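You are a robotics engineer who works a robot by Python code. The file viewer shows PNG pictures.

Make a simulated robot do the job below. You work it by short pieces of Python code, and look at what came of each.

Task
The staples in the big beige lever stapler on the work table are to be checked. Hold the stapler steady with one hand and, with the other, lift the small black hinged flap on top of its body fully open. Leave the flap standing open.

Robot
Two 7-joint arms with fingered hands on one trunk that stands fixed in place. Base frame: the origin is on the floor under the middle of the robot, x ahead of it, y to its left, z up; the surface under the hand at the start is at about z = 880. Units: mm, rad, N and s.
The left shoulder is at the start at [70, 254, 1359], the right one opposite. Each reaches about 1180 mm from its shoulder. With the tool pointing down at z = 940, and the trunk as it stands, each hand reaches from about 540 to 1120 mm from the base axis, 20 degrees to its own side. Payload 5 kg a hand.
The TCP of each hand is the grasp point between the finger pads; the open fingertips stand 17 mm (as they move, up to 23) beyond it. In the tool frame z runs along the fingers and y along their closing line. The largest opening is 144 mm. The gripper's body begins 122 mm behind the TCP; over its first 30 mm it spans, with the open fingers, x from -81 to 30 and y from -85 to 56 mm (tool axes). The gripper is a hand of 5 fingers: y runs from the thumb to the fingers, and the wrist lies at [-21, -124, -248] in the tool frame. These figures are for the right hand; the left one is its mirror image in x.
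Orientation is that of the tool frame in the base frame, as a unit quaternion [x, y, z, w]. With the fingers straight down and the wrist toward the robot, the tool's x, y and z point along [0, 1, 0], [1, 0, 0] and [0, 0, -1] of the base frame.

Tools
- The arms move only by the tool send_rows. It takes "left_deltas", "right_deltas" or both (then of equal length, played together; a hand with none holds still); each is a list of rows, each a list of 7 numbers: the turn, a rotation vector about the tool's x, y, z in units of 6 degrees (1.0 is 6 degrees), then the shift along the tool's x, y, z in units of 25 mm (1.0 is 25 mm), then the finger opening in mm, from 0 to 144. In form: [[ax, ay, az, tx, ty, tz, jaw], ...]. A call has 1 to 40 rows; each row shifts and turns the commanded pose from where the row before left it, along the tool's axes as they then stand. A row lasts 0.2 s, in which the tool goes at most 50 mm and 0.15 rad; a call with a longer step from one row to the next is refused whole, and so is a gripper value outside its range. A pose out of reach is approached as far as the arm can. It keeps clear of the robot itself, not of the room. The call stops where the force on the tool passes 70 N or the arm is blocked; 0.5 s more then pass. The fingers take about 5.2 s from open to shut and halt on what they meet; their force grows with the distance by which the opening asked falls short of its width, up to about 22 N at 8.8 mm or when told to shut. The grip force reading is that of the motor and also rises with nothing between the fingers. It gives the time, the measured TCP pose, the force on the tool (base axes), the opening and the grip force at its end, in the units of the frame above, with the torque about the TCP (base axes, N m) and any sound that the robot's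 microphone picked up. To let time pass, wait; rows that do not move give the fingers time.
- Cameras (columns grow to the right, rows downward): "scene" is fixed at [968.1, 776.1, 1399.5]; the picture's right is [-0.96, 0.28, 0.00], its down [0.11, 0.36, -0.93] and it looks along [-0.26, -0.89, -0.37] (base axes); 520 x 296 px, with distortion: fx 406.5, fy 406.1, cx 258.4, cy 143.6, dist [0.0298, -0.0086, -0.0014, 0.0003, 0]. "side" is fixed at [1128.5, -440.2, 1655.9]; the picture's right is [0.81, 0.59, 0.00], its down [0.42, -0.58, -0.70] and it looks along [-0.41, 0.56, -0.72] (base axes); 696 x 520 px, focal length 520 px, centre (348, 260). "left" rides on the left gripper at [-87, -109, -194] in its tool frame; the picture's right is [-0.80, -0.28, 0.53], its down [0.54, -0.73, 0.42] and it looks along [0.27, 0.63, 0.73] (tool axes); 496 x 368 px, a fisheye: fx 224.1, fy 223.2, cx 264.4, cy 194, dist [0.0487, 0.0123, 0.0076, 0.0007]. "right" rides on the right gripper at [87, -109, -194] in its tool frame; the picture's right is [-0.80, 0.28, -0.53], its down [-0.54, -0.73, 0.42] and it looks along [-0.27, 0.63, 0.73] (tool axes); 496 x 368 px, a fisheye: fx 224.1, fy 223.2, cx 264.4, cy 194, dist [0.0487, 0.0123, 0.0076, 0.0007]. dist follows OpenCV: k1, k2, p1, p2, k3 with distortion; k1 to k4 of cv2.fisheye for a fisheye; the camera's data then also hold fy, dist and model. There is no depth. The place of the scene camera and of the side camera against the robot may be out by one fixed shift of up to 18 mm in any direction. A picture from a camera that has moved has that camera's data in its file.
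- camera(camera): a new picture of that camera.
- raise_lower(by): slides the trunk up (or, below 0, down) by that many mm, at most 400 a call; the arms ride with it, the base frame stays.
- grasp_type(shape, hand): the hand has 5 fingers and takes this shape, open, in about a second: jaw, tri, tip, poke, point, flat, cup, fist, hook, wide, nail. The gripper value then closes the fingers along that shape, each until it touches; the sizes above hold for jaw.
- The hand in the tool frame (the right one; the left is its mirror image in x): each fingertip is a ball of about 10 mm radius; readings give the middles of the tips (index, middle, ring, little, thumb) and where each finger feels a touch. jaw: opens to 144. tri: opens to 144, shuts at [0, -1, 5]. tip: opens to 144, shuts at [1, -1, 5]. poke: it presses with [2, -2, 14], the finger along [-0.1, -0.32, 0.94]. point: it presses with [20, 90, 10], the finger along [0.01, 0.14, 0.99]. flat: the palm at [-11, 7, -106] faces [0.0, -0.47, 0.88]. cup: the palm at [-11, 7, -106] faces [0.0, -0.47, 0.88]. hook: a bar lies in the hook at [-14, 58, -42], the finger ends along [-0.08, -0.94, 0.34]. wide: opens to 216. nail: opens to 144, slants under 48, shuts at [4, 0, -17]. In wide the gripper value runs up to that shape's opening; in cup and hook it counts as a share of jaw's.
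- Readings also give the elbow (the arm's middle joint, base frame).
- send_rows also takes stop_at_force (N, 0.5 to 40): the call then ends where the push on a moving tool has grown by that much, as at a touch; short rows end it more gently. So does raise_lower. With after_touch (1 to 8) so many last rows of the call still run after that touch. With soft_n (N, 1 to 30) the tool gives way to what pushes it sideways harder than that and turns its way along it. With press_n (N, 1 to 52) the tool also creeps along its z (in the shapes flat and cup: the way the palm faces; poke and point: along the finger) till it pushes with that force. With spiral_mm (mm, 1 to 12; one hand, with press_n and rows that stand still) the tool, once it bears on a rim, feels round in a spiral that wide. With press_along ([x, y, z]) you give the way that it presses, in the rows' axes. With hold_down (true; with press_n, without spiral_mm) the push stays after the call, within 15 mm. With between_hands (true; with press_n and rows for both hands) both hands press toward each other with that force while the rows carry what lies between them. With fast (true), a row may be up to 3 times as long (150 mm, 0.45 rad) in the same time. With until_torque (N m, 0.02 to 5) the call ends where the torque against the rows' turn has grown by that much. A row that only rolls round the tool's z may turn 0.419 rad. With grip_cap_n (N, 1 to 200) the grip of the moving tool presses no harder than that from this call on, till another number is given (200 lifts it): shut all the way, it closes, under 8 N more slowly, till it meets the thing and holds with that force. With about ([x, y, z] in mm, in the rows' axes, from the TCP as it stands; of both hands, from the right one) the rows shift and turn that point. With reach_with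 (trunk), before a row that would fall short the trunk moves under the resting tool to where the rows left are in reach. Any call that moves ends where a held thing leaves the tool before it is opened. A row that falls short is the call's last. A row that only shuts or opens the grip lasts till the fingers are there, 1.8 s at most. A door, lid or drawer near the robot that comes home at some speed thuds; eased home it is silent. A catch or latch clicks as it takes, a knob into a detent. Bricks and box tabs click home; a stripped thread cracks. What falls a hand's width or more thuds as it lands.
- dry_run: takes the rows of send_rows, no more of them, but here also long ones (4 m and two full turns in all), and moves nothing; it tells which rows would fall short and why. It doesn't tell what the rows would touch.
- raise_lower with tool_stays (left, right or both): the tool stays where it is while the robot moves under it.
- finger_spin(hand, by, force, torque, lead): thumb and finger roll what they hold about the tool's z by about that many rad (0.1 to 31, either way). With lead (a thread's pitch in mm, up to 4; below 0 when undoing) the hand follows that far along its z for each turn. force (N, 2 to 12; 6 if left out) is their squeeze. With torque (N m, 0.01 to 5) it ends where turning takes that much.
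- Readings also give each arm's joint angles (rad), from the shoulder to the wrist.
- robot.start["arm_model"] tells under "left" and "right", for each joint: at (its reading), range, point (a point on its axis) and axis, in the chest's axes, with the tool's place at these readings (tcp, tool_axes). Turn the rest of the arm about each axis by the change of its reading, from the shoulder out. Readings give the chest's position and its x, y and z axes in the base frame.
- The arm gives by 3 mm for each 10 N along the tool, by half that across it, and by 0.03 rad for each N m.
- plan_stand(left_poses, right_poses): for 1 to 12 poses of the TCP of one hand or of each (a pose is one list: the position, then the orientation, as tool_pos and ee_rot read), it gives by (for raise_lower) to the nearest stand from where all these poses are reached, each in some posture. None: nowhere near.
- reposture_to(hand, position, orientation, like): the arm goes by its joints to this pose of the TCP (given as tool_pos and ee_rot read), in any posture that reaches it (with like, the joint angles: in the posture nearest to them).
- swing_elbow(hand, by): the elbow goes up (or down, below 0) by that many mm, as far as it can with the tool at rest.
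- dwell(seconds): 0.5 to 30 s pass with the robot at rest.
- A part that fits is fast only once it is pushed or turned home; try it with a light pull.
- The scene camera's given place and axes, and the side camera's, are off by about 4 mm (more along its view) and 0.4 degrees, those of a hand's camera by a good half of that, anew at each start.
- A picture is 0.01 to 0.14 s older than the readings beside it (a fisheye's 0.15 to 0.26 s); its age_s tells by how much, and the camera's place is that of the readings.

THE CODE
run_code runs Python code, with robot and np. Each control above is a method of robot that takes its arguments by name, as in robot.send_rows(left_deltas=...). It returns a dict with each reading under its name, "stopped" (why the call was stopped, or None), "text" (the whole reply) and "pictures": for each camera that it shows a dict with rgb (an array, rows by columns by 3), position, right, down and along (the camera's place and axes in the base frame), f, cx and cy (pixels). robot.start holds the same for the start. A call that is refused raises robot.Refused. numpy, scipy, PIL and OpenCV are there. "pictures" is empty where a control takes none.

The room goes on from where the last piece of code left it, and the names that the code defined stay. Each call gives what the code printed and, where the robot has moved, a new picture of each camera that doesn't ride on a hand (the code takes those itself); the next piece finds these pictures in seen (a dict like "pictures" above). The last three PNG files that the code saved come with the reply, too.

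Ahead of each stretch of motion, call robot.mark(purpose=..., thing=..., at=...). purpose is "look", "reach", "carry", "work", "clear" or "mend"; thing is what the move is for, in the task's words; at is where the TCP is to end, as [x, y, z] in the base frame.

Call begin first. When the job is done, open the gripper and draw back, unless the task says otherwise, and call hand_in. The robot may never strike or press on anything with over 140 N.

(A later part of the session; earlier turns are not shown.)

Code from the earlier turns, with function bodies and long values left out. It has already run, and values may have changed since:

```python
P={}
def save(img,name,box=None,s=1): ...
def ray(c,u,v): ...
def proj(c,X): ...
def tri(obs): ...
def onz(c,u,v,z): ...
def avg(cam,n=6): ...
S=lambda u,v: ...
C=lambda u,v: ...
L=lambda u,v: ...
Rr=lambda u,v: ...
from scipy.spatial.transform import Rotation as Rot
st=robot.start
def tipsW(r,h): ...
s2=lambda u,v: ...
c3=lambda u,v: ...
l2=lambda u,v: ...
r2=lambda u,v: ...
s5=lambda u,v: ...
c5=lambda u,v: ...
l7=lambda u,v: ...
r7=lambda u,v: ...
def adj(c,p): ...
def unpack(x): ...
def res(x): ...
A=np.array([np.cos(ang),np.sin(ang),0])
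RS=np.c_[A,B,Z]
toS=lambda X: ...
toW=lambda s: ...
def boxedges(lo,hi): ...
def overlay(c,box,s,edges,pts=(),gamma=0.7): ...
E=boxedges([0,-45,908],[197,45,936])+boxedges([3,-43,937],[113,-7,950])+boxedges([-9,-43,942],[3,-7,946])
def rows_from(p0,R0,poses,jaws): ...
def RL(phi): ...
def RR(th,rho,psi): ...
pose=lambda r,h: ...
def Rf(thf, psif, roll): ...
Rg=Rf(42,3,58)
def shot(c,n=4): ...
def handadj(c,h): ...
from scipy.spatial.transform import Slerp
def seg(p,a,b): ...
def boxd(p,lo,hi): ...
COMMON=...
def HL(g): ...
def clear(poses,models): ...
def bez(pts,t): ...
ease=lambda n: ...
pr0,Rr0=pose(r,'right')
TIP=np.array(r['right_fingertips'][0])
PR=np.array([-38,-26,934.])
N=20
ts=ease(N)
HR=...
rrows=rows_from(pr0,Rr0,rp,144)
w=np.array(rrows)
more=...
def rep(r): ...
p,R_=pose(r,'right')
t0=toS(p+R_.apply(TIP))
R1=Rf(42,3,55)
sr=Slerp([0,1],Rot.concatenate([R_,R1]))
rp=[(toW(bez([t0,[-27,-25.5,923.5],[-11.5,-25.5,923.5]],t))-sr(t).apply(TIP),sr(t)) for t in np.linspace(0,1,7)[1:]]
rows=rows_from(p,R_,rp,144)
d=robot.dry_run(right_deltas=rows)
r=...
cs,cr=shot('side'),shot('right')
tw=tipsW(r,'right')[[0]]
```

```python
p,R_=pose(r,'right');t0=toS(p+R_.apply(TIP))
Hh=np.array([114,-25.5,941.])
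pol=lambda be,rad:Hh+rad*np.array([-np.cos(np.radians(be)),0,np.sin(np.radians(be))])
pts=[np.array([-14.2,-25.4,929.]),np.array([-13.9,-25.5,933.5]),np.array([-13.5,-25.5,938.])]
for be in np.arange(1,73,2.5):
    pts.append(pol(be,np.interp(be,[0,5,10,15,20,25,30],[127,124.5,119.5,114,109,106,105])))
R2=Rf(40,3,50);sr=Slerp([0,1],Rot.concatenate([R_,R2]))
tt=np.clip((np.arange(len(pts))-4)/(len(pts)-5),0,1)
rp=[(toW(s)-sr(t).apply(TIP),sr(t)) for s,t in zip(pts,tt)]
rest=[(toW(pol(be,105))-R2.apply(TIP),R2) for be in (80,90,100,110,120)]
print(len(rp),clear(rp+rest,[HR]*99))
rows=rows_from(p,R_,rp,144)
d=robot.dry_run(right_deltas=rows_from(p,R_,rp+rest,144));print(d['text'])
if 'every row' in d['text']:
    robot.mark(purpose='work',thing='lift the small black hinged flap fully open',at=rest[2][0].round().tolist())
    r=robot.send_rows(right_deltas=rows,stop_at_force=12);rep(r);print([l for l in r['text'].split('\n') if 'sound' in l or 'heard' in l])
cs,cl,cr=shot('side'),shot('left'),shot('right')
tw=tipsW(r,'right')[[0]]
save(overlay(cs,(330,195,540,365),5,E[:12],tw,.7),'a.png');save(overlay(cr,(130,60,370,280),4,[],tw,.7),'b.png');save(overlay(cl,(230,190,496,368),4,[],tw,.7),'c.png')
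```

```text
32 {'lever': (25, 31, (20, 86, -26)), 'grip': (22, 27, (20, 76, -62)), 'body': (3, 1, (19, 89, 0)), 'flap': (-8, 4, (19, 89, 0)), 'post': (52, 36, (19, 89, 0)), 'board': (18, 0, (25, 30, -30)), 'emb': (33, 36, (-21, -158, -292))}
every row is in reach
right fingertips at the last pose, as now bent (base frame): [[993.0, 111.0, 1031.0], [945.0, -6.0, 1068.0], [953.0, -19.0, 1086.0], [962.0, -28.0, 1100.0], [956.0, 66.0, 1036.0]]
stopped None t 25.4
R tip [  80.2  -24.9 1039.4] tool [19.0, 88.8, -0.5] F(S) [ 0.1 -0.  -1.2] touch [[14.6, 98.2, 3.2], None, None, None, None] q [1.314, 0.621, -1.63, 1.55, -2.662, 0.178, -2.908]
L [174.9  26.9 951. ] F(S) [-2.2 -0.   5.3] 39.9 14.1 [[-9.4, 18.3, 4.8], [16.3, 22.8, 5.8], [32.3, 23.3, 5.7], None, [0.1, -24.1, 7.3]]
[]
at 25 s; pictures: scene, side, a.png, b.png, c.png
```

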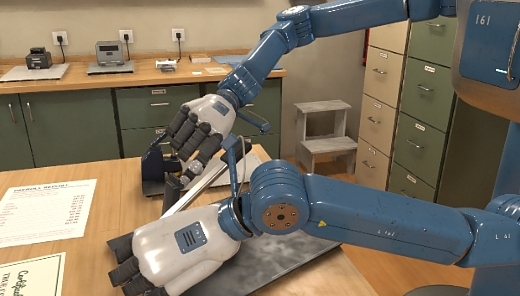

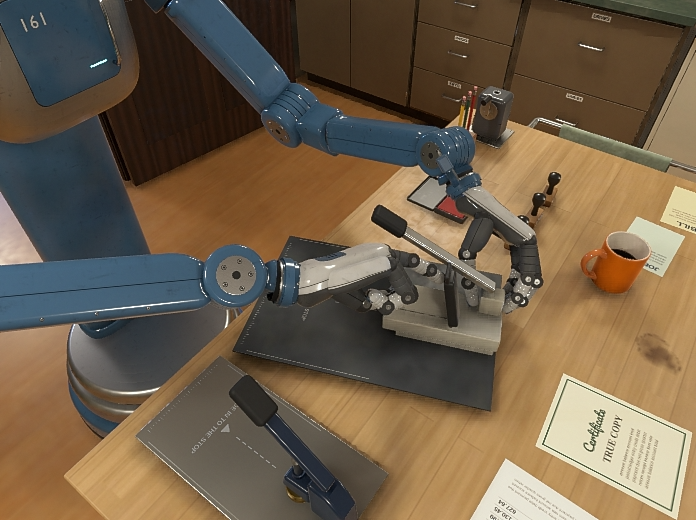

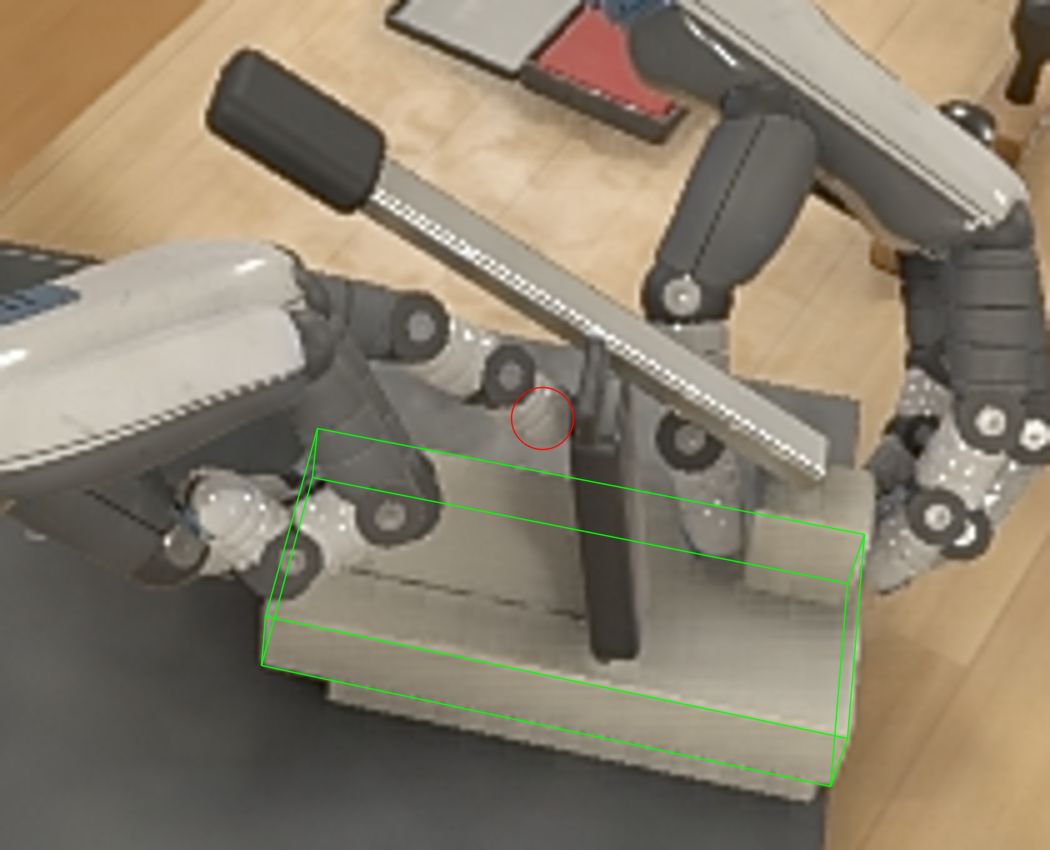

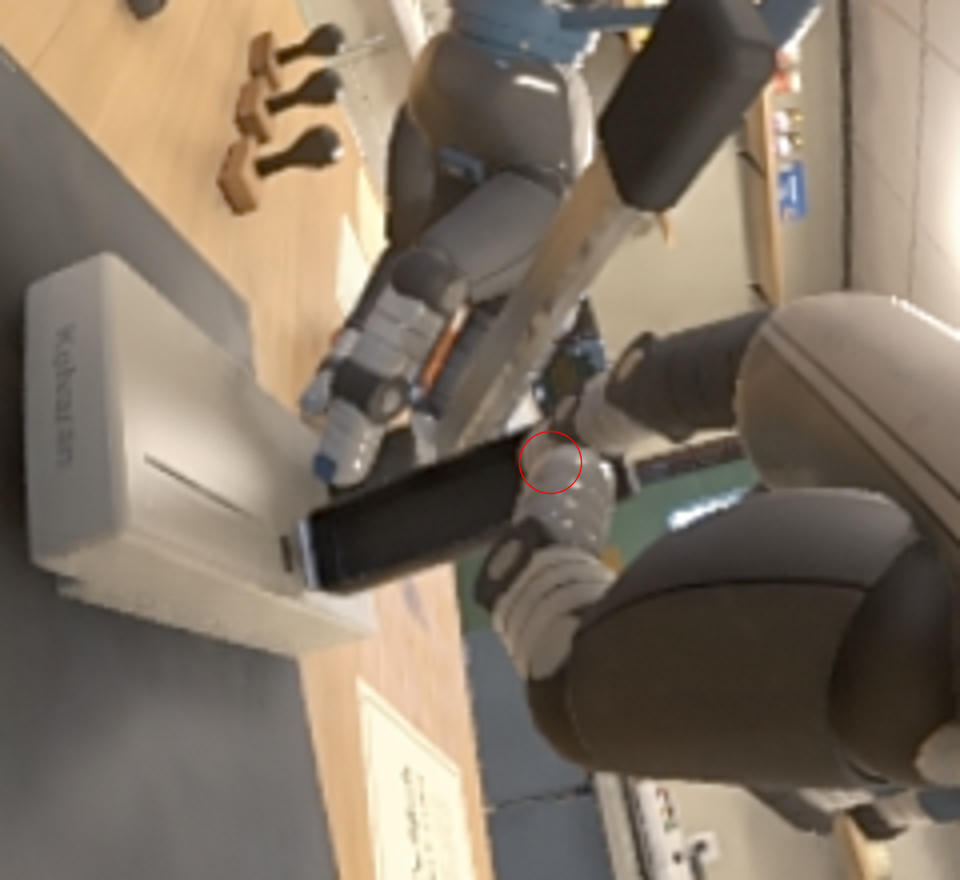

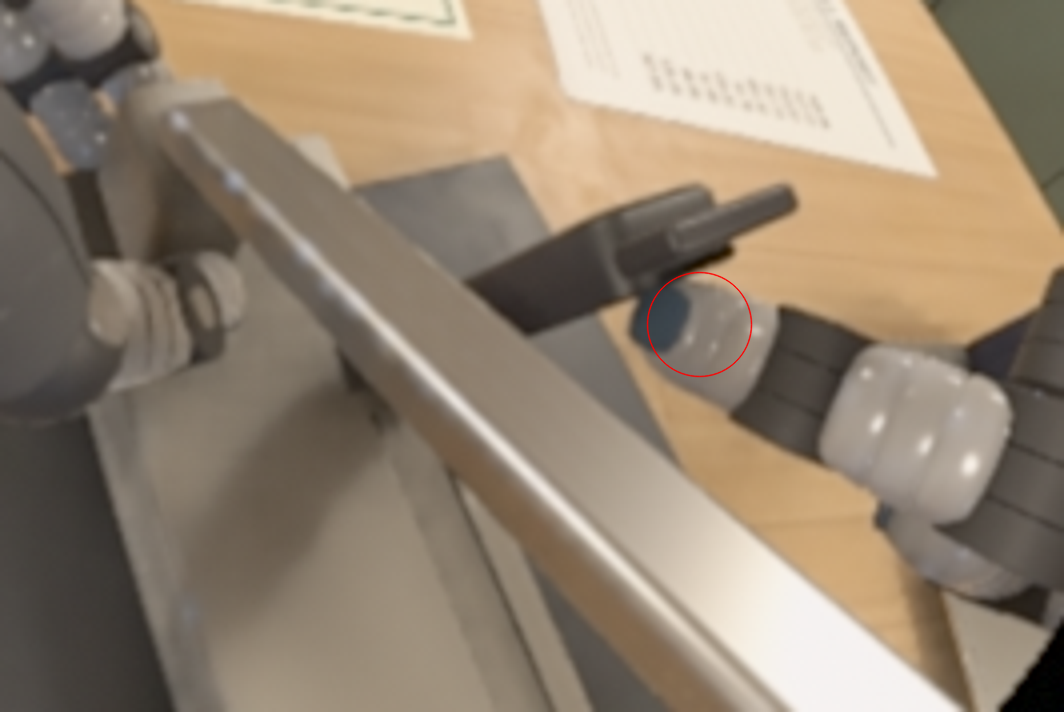

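```python
p,R_=pose(r,'right')
bes=[73.5,76,78,80]+list(np.linspace(81.1,119,36))
rp=[(toW(pol(be,104))-R_.apply(TIP),R_) for be in bes]
r=robot.send_rows(right_deltas=rows_from(p,R_,rp,144),stop_at_force=2.5);rep(r);print(r['text'][:300])
s=toS(tipsW(r,'right')[0])-Hh;print('beta',np.degrees(np.arctan2(s[2],-s[0])),np.hypot(s[0],s[2]))
def flapE(al):
    Rm=Rot.from_rotvec([0,np.radians(al),0])
    return [(Rm.apply(a-Hh)+Hh,Rm.apply(b-Hh)+Hh) for a,b in boxedges([3,-43,939],[114,-7,951])+boxedges([-9,-43,942],[3,-7,946])]
cs,cc,cl=shot('side'),shot('scene'),shot('left')
tw=tipsW(r,'right')[[0]]
al=np.degrees(np.arctan2(s[2],-s[0]))+7.5
save(overlay(cs,(380,195,550,365),6,E[:12]+flapE(al),tw,.7),'a.png');save(overlay(cc,(110,110,260,240),6,[],tw,.7),'b.png');save(overlay(cl,(230,160,496,368),4,[],tw,.7),'c.png')
```

```text
stopped stopped in row 8 (right hand): the force on the tool changed by as much as was asked; the commanded pose now lies on the row's line, as far along as the tool got t 27.5
R tip [  97.5  -27.6 1042.1] tool [19.6, 87.3, -0.6] F(S) [-2.4 -0.8 -2.2] touch [[15.2, 96.7, 2.3], None, None, None, None] q [1.356, 0.585, -1.676, 1.487, -2.63, 0.14, -2.906]
L [175.1  26.7 951.2] F(S) [-2.7  0.3  5.8] 40.0 13.7 [[-8.8, 18.4, 4.2], [15.6, 22.8, 5.9], [32.9, 23.4, 6.2], None, [0.3, -25.2, 7.2]]
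t: 27.5
left_tool_pos: [982.1, 163.4, 951.2]
left_ee_rot: [0.521, 0.763, -0.214, 0.316]
left_contact_force: [-2.6, -0.7, 5.8]
left_still pressing with: 6
left_ft_torque: [-0.07, 0.05, -0.01]
left_finger_gap: 40.0
left_finger_force: 13.7
left_shape: jaw
left_fingertips: [[-8.6, 26.3, 5.1], [16.1, 31.
beta 80.74359221996146 102.48418327517427
at 28 s; pictures: scene, side, a.png, b.png, c.png
```

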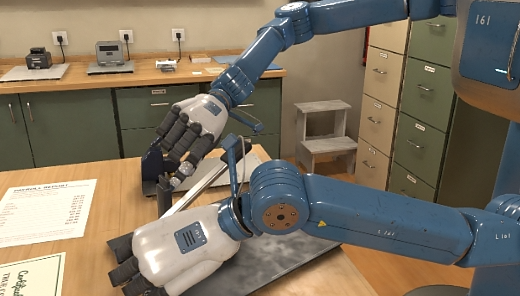

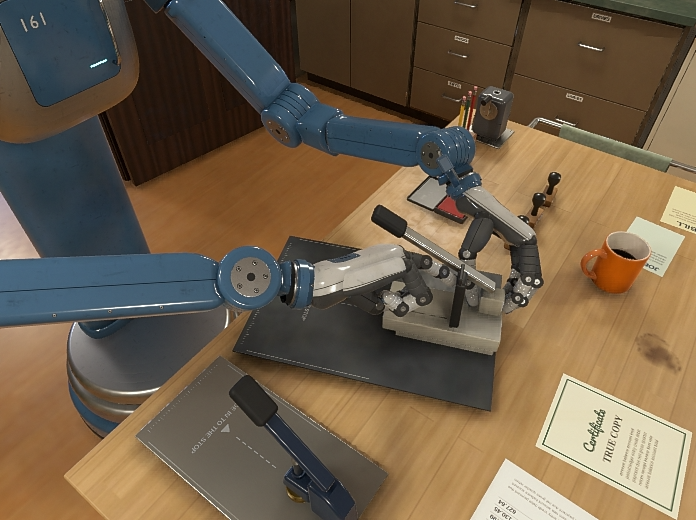

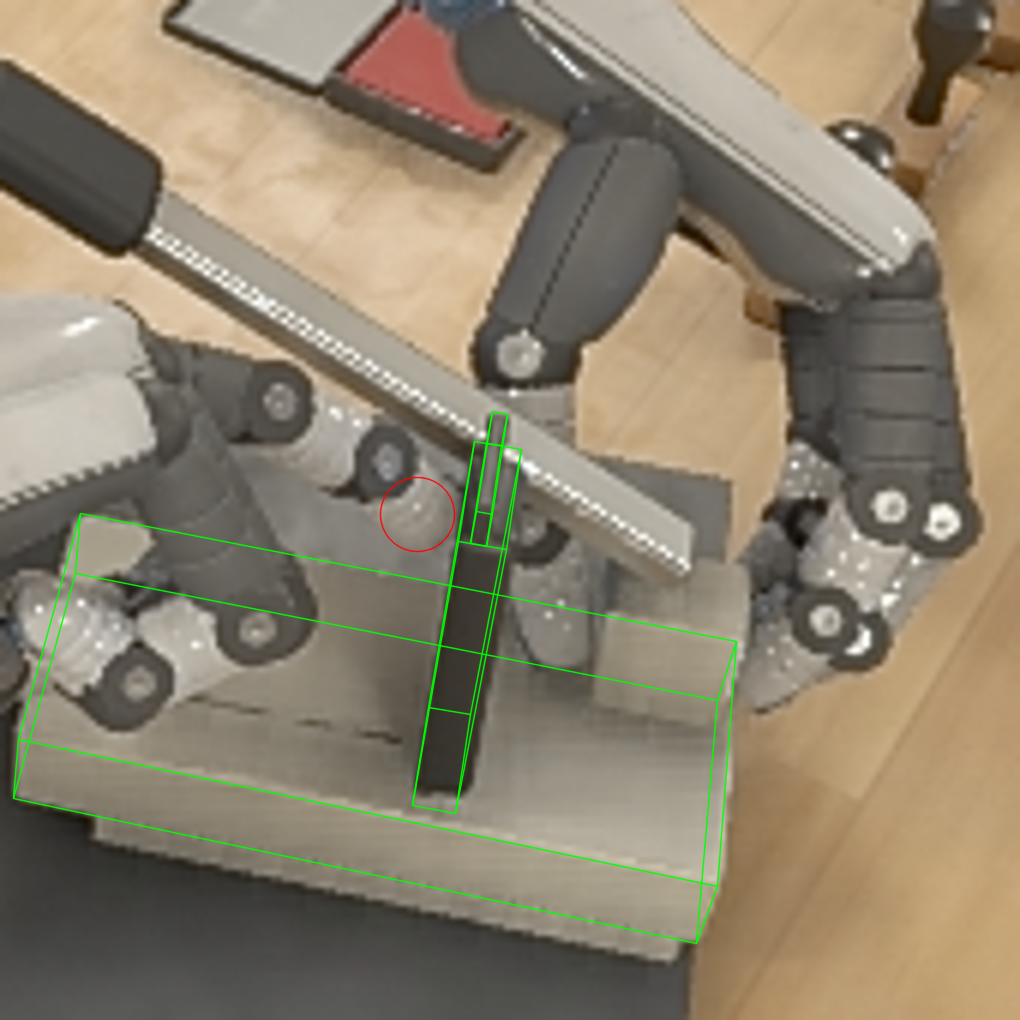

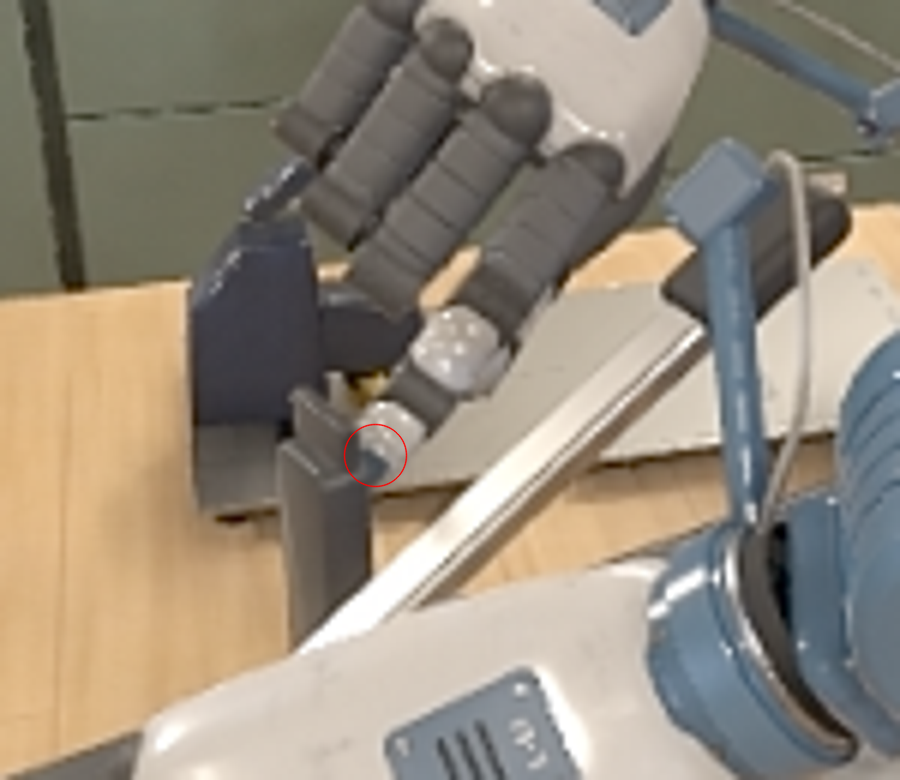

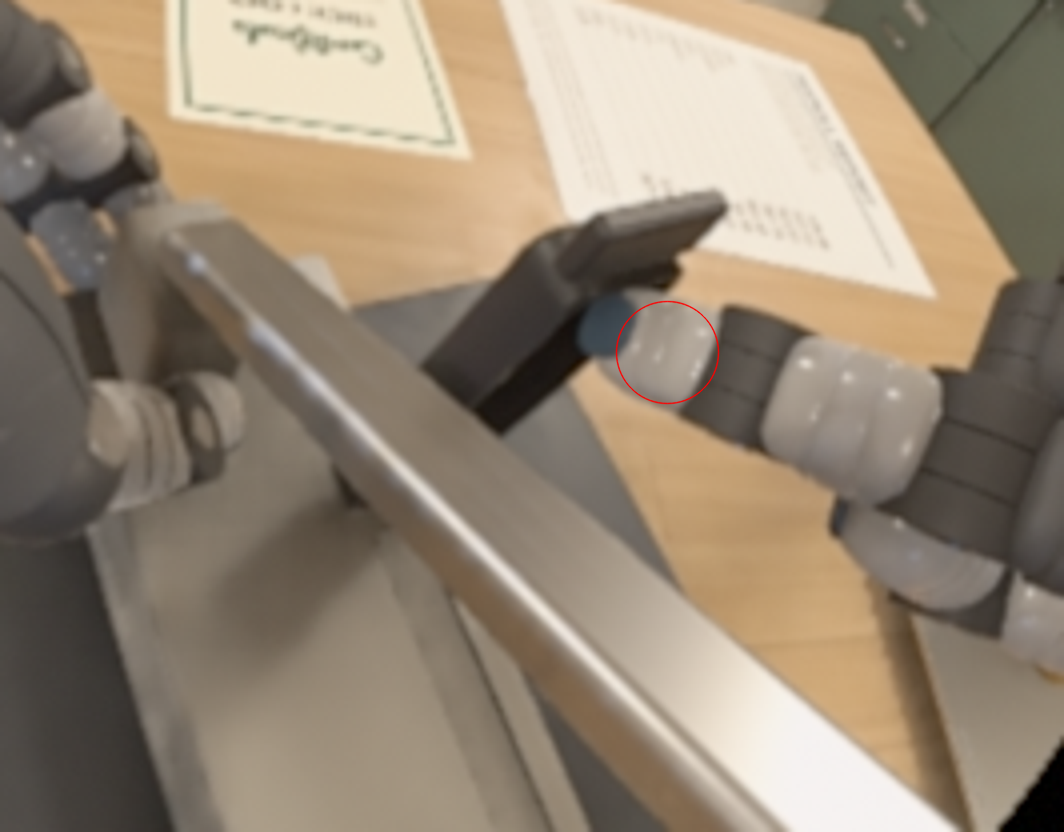

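```python
cl0,cs0=cl,cs
p,R_=pose(r,'right')
rp=[(p+A*1.0*i,R_) for i in range(1,9)]
r=robot.send_rows(right_deltas=rows_from(p,R_,rp,144),stop_at_force=3.5);rep(r);print('hand moved',(np.array(r['right_tool_pos'])-p)@RS,r['right_ft_torque']);print([k for k in r if k not in st])
cs,cl=shot('side'),shot('left')
save(np.hstack([overlay(c,(425,245,490,340),8,flapE(90)[12:],[],.7) for c in (cs0,cs)]),'a.png')
save(np.hstack([overlay(c,(320,190,440,290),6,[],[],.7) for c in (cl0,cl)]),'b.png')
```

```text
stopped stopped in row 4 (right hand): the force on the tool changed by as much as was asked; the commanded pose now lies on the row's line, as far along as the tool got t 28.9
R tip [  99.9  -26.  1039.8] tool [20.2, 88.9, 0.4] F(S) [-3.1 -0.5 -3.6] touch [[15.0, 98.0, 1.0], None, None, None, None] q [1.361, 0.581, -1.684, 1.484, -2.627, 0.138, -2.906]
L [174.   26.7 952.9] F(S) [-2.3 -0.4  7.5] 39.8 14.1 [[-9.1, 18.9, 4.9], [16.1, 23.0, 5.6], [34.3, 23.3, 6.0], None, [0.4, -24.5, 6.8]]
hand moved [ 1.263 -0.063 -1.5  ] [-0.25, -0.05, 0.23]
['left_still pressing with', 'left_touch', 'right_touch', "right joints allow a turn about the tool's z of", 'stopped in row 4 (right hand)']
at 29 s; pictures: scene, side, a.png, b.png
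```

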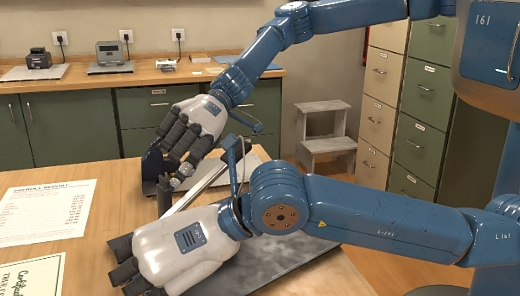

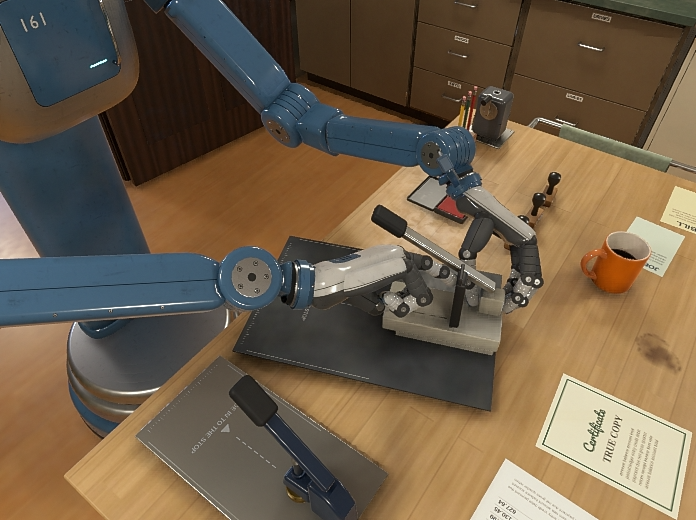

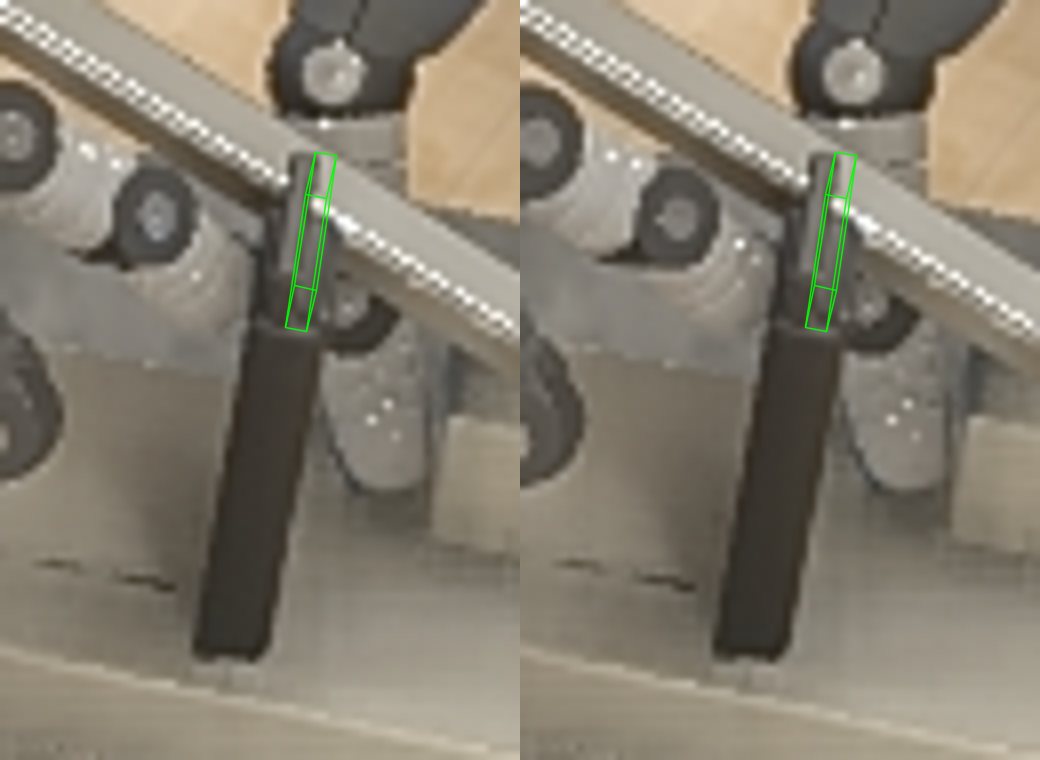

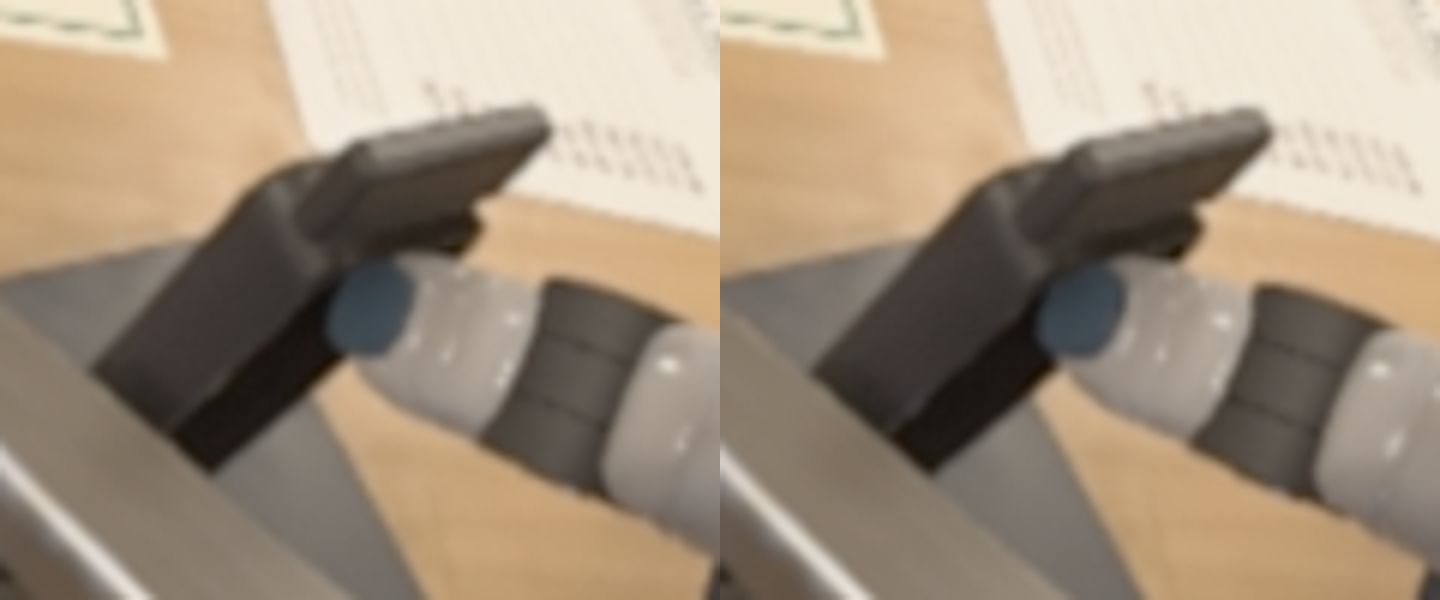

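```python
cl0,cs0=cl,cs
p,R_=pose(r,'right');t0=toS(p+R_.apply(TIP))
END=np.array([-50,-70,1150.]);MID=t0+(END-t0)*0.25
rp=[(toW(t0+(MID-t0)*t)-R_.apply(TIP),R_) for t in (.08,.22,.45,.72,1)]
full=[(toW(t0+(END-t0)*t)-R_.apply(TIP),R_) for t in np.linspace(0,1,15)]
print(clear(full,[HR]*99));print(robot.dry_run(right_deltas=rows_from(p,R_,full,144))['text'])
robot.mark(purpose='clear',thing='small black hinged flap of the stapler',at=full[-1][0].round().tolist())
r=robot.send_rows(right_deltas=rows_from(p,R_,rp,144));rep(r)
cs,cl=shot('side'),shot('left')
save(np.hstack([overlay(c,(425,245,490,340),8,flapE(90)[12:],[],.7) for c in (cs0,cs)]),'a.png')
save(np.hstack([overlay(c,(320,190,440,290),6,[],[],.7) for c in (cl0,cl)]),'b.png')
```

```text
{'lever': (26, 0, (20, 86, -26)), 'grip': (30, 2, (20, 76, -62)), 'emb': (59, 0, (-21, -124, -248))}
every row is in reach
right fingertips at the last pose, as now bent (base frame): [[807.0, -8.0, 1152.0], [759.0, -126.0, 1189.0], [768.0, -139.0, 1207.0], [776.0, -147.0, 1221.0], [770.0, -54.0, 1158.0]]
stopped None t 30.5
R tip [  63.2  -36.1 1071.9] tool [19.9, 89.0, -0.1] F(S) [0.4 0.8 0.5] touch None q [1.374, 0.675, -1.658, 1.621, -2.63, 0.192, -2.896]
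L [174.   26.7 952.9] F(S) [-2.7  0.2  6.3] 39.8 13.7 [[-8.3, 18.6, 5.0], [15.8, 23.2, 5.9], [34.0, 23.0, 5.7], None, [0.2, -24.5, 6.4]]
at 30 s; pictures: scene, side, a.png, b.png
```

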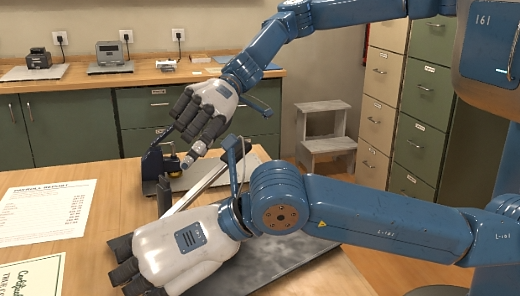

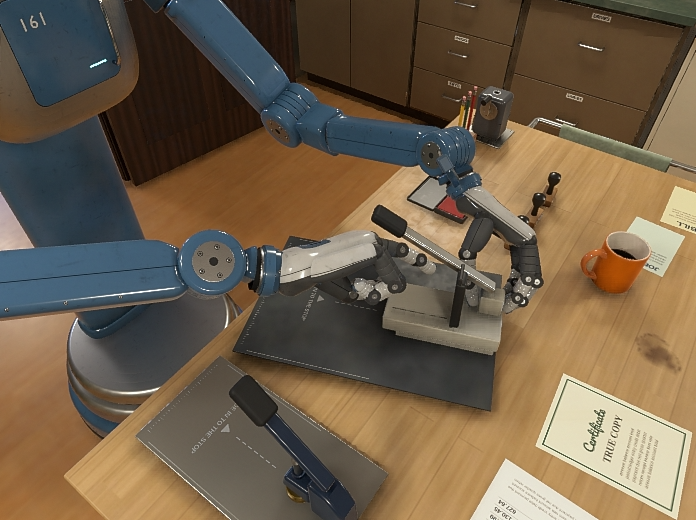

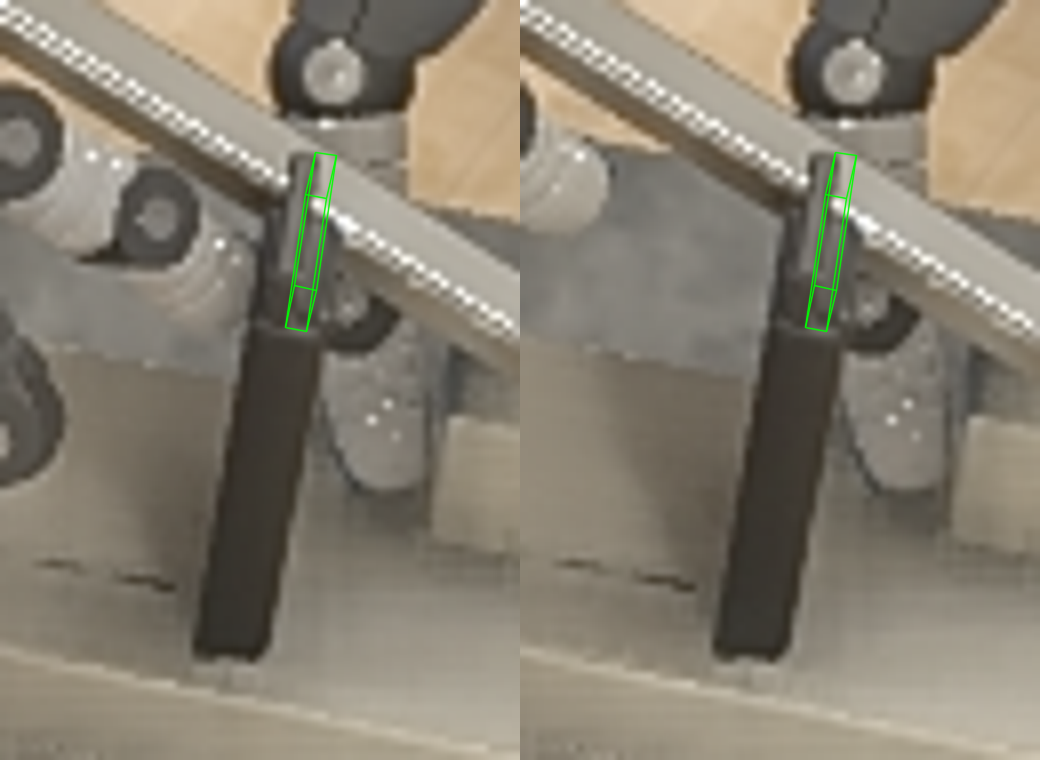

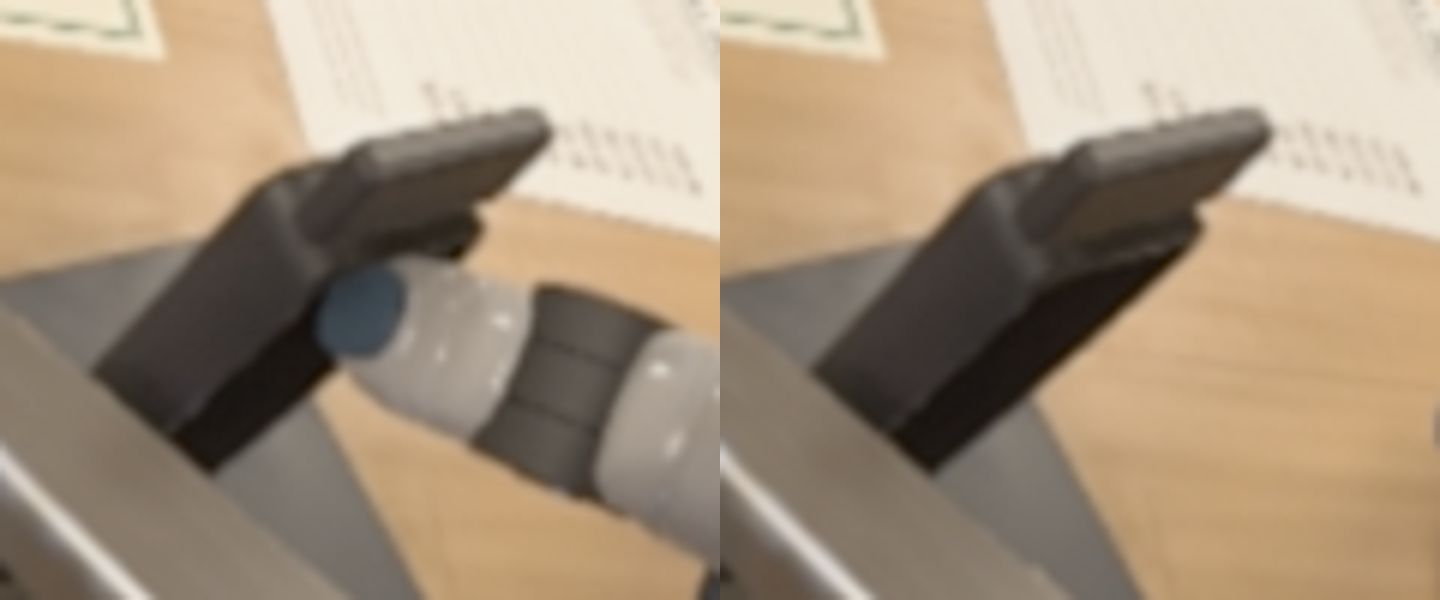

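```python
pl,Rl=pose(r,'left');pr,Rr_=pose(r,'right');t0=toS(pr+Rr_.apply(TIP))
N=14;ts=ease(N);g0=toS(pl)
lp=[(toW(bez([g0,g0+[0,95,85],g0+[-50,150,190]],t)),Rl) for t in ts]
lj=[60,60,60,62,66,72,78,84,90,96,102,108,114,120]
rp=[(toW(t0+(END-t0)*t)-Rr_.apply(TIP),Rr_) for t in ts]
print(clear(lp,[HL(g) for g in lj]))
lrows=rows_from(pl,Rl,lp,lj);rrows=rows_from(pr,Rr_,rp,144)
d=robot.dry_run(left_deltas=lrows,right_deltas=rrows);print(d['text'])
if 'every row' in d['text']:
    robot.mark(purpose='clear',thing='big beige lever stapler',at=lp[-1][0].round().tolist())
    r=robot.send_rows(left_deltas=[[0,0,0,0,0,0,60]]);rep(r)
    if r['left_finger_gap']>52:
        r=robot.send_rows(left_deltas=lrows,right_deltas=rrows);rep(r);print(r['text'])
cs,cc=shot('side'),shot('scene')
save(np.hstack([overlay(c,(425,245,490,340),8,flapE(90)[12:],[],.7) for c in (cs0,cs)]),'a.png')
save(np.hstack([P['side']['rgb'],cs['rgb']]),'b.png',None,1.4)
save(overlay(cc,(100,125,280,296),5,E[:12],[],.8),'c.png')
```

```text
{'lever': (21, 1, (0, -43.0, -20)), 'body': (5, 0, (0, -40.0, 5)), 'flap': (28, 0, (0, -40.0, 5)), 'post': (9, 2, (-9, 40.0, 7)), 'board': (21, 0, (60, 40.0, -20))}
every row is in reach
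left fingertips at the last pose, as now bent (base frame): [[909.0, 285.0, 1142.0], [908.0, 303.0, 1124.0], [896.0, 320.0, 1111.0], [888.0, 345.0, 1109.0], [854.0, 269.0, 1138.0]]
right fingertips at the last pose, as now bent (base frame): [[808.0, -9.0, 1149.0], [759.0, -126.0, 1186.0], [768.0, -139.0, 1204.0], [776.0, -148.0, 1217.0], [770.0, -55.0, 1154.0]]
stopped None t 32.2
R tip [  63.4  -36.4 1071.7] tool [19.9, 89.0, -0.1] F(S) [0.1 0.2 0. ] touch None q [1.375, 0.675, -1.66, 1.623, -2.628, 0.192, -2.896]
L [176.1  27.5 951.3] F(S) [ 1.6 -1.2  5. ] 62.2 0.0 [None, None, None, None, [6.9, -47.9, 16.6]]
stopped None t 35.6
R tip [ -49.8  -70.1 1148.5] tool [19.9, 89.0, -0.1] F(S) [-0.4 -0.5 -0.8] touch None q [1.508, 0.937, -1.702, 1.957, -2.559, 0.269, -2.894]
L [ 126.4  175.6 1138.5] F(S) [ 0.3  0.8 -0.4] 121.6 0.2 None
t: 35.6
left_tool_pos: [882.7, 284.4, 1138.5]
left_ee_rot: [0.521, 0.763, -0.215, 0.316]
left_contact_force: [0.0, 0.9, -0.4]
left_ft_torque: [0.0, 0.01, 0.04]
left_finger_gap: 121.6
left_finger_force: 0.2
left_shape: jaw
left_fingertips: [[-8.3, 69.9, 5.9], [16.3, 69.9, 6.1], [39.4, 70.9, -0.3], [59.7, 66.6, -19.6], [-0.3, -70.5, 5.0]]
left_joint angles: [0.634, 0.459, -0.077, 1.716, 0.735, -1.33, 0.871]
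left_elbow: [348.3, 458.4, 1040.6]
right_tool_pos: [807.6, -96.7, 1125.1]
right_ee_rot: [0.15, 0.909, 0.159, 0.355]
right_contact_force: [-0.2, -0.6, -0.8]
right_ft_torque: [-0.02, 0.02, 0.01]
right_finger_gap: 0.0
right_finger_force: 0.1
right_shape: point
right_fingertips: [[19.9, 89.0, -0.1], [-14.1, -9.7, -81.9], [-36.2, -12.8, -90.1], [-53.4, -14.0, -94.5], [25.1, 43.7, -38.0]]
right_joint angles: [1.508, 0.937, -1.702, 1.957, -2.559, 0.269, -2.894]
right_elbow: [374.7, -610.7, 1335.8]
left joints allow a turn about the tool's z of: [3.316, -2.443]
right joints allow a turn about the tool's z of: [0.698, -0.524]
trunk travel left (down, up): [-456.0, 484.0]
chest position: [7.9, -0.3, 1358.5]
chest axes: [[1.0, 0.0, -0.006], [0.0, 1.0, -0.0001], [0.006, 0.0001, 1.0]]
at 36 s; pictures: scene, side, a.png, b.png, c.png
```

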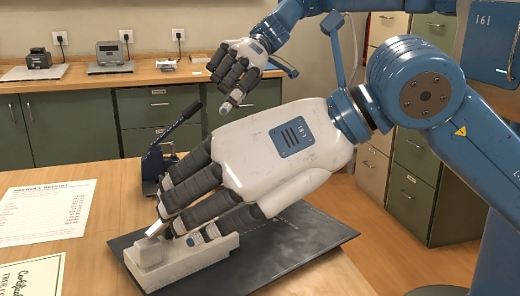

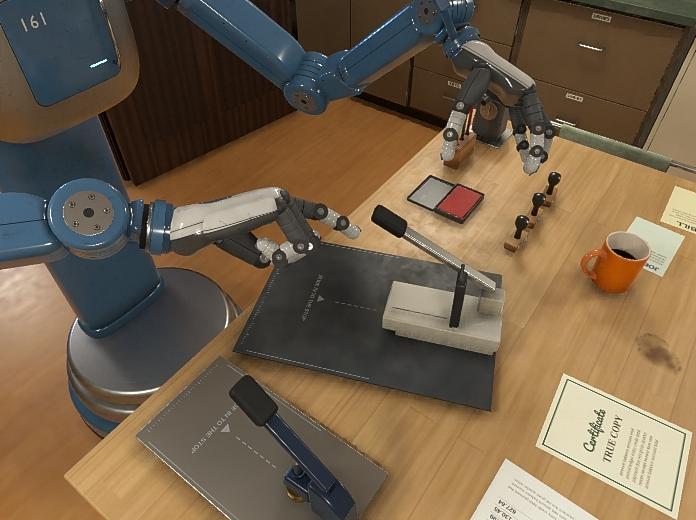

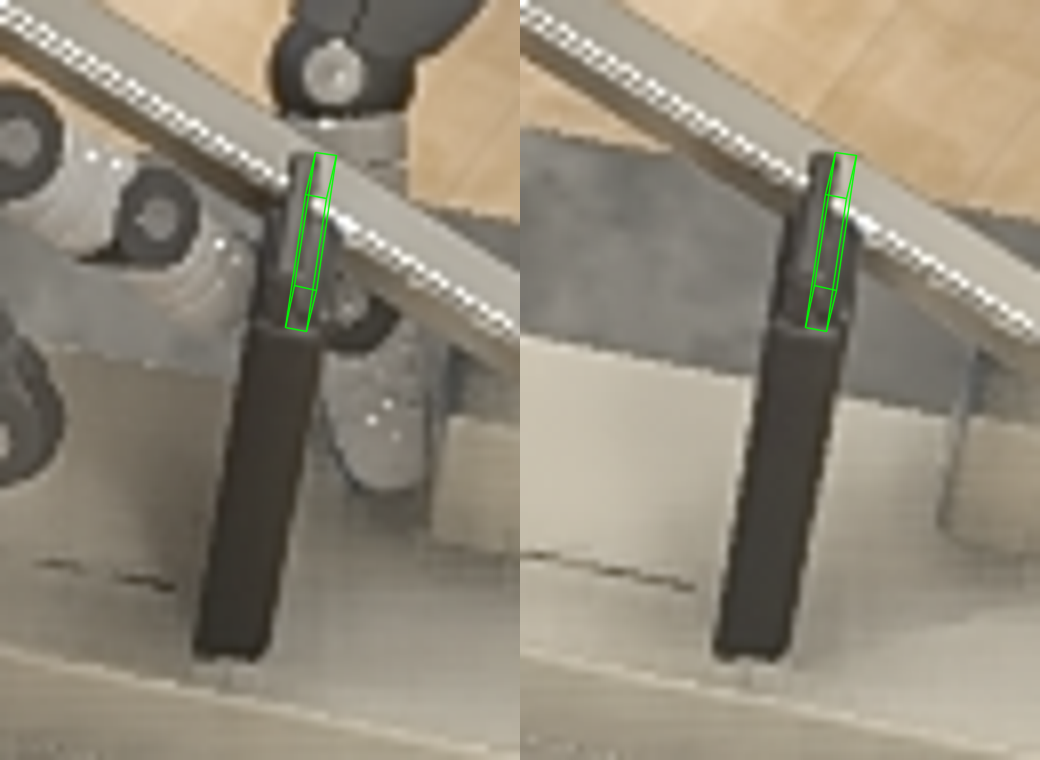

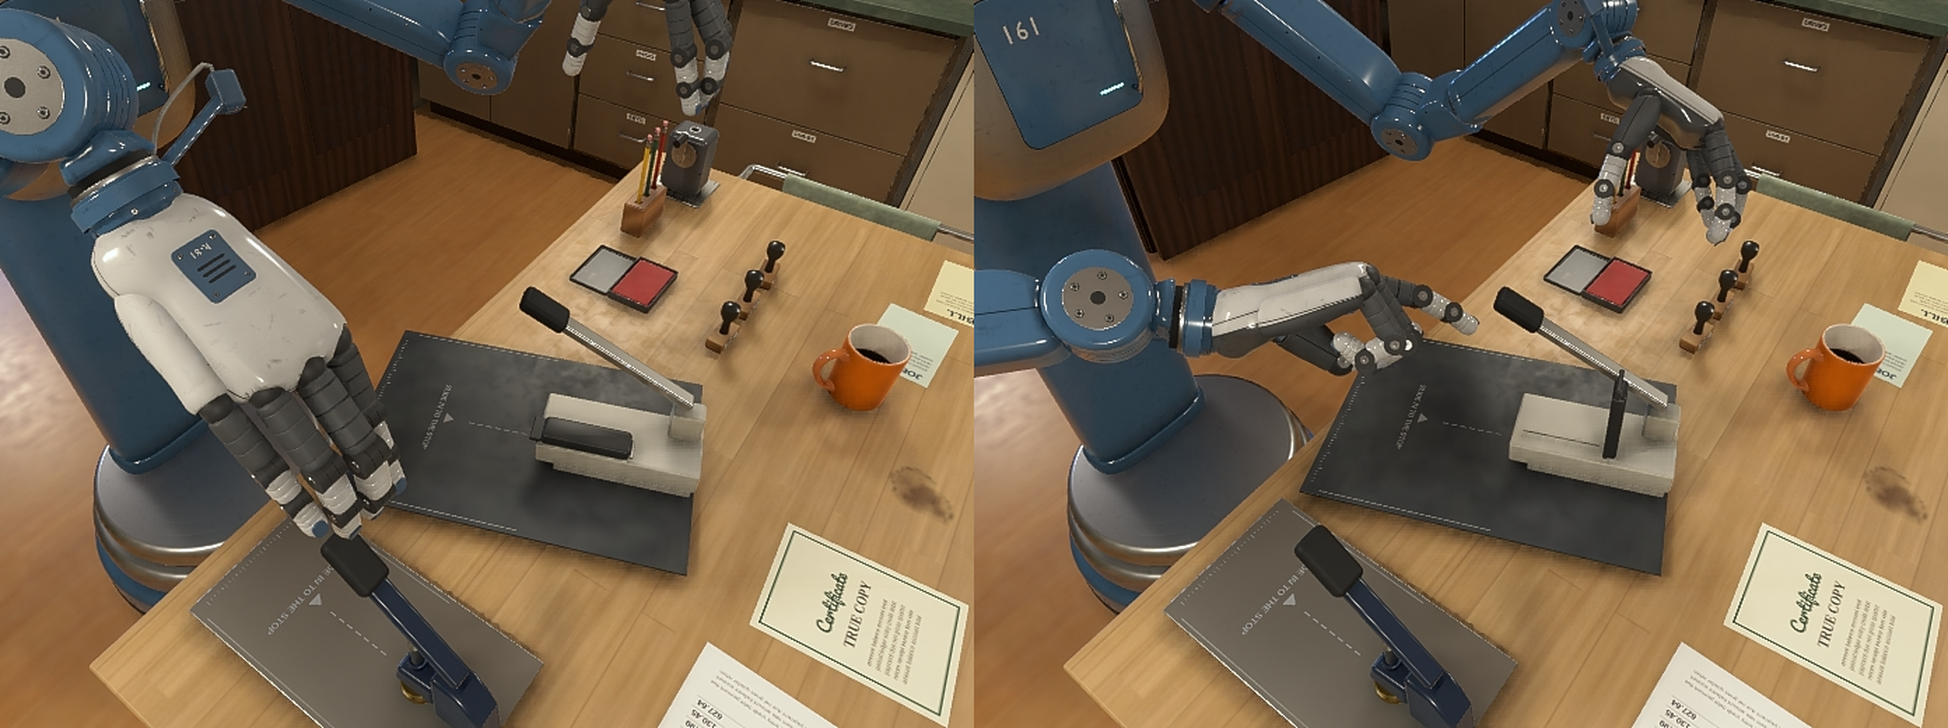

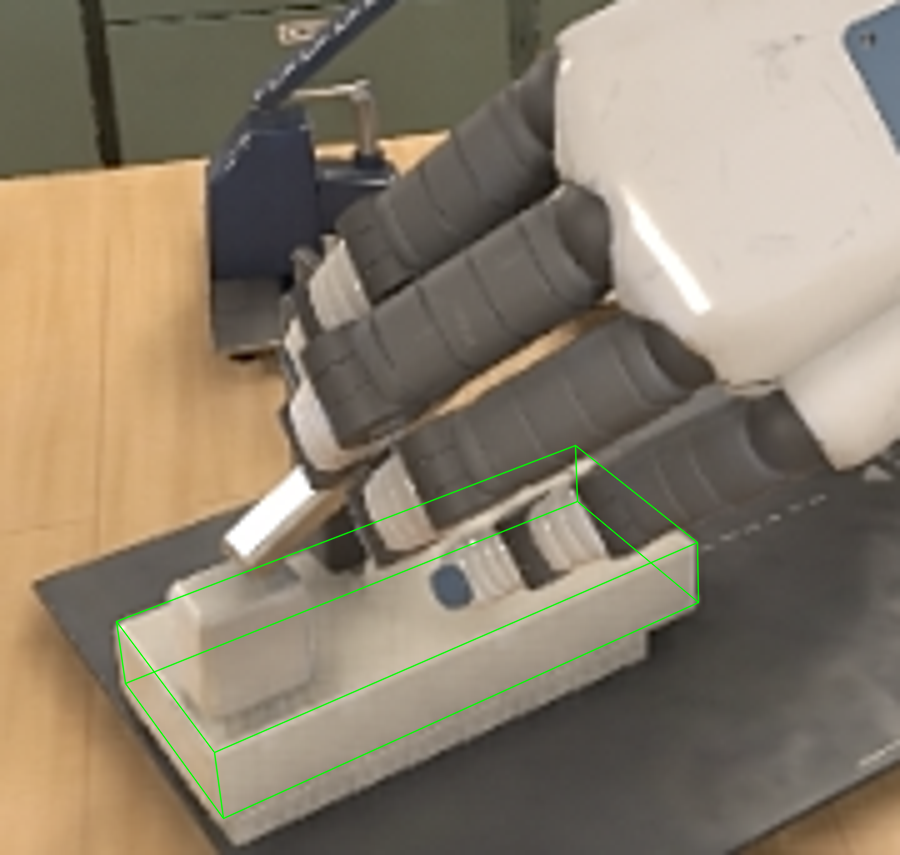

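```python
pr,Rr_=pose(r,'right')
HJ=[((-c[0],c[1],c[2]),q) for c,q in HL(144)]
cl_=clear([(pr,Rr_)],[HJ]);print(cl_)
if all(v[0]>30 for v in cl_.values()):
    robot.mark(purpose='clear',thing='small black hinged flap of the stapler',at=pr.round().tolist())
    r=robot.grasp_type(shape='jaw',hand='right');print(r['stopped'],r['right_finger_gap'],r['right_contact_force'],r.get('right_touch'))
cs=shot('side')
save(np.hstack([overlay(c,(425,245,490,340),8,flapE(90)[12:],[],.7) for c in (cs0,cs)]),'a.png')
```

```text
{'emb': (66, 0, (0, -85.0, -20))}
None 135.3 [0.9, -0.1, 0.0] None
at 37 s; pictures: scene, side, a.png
```

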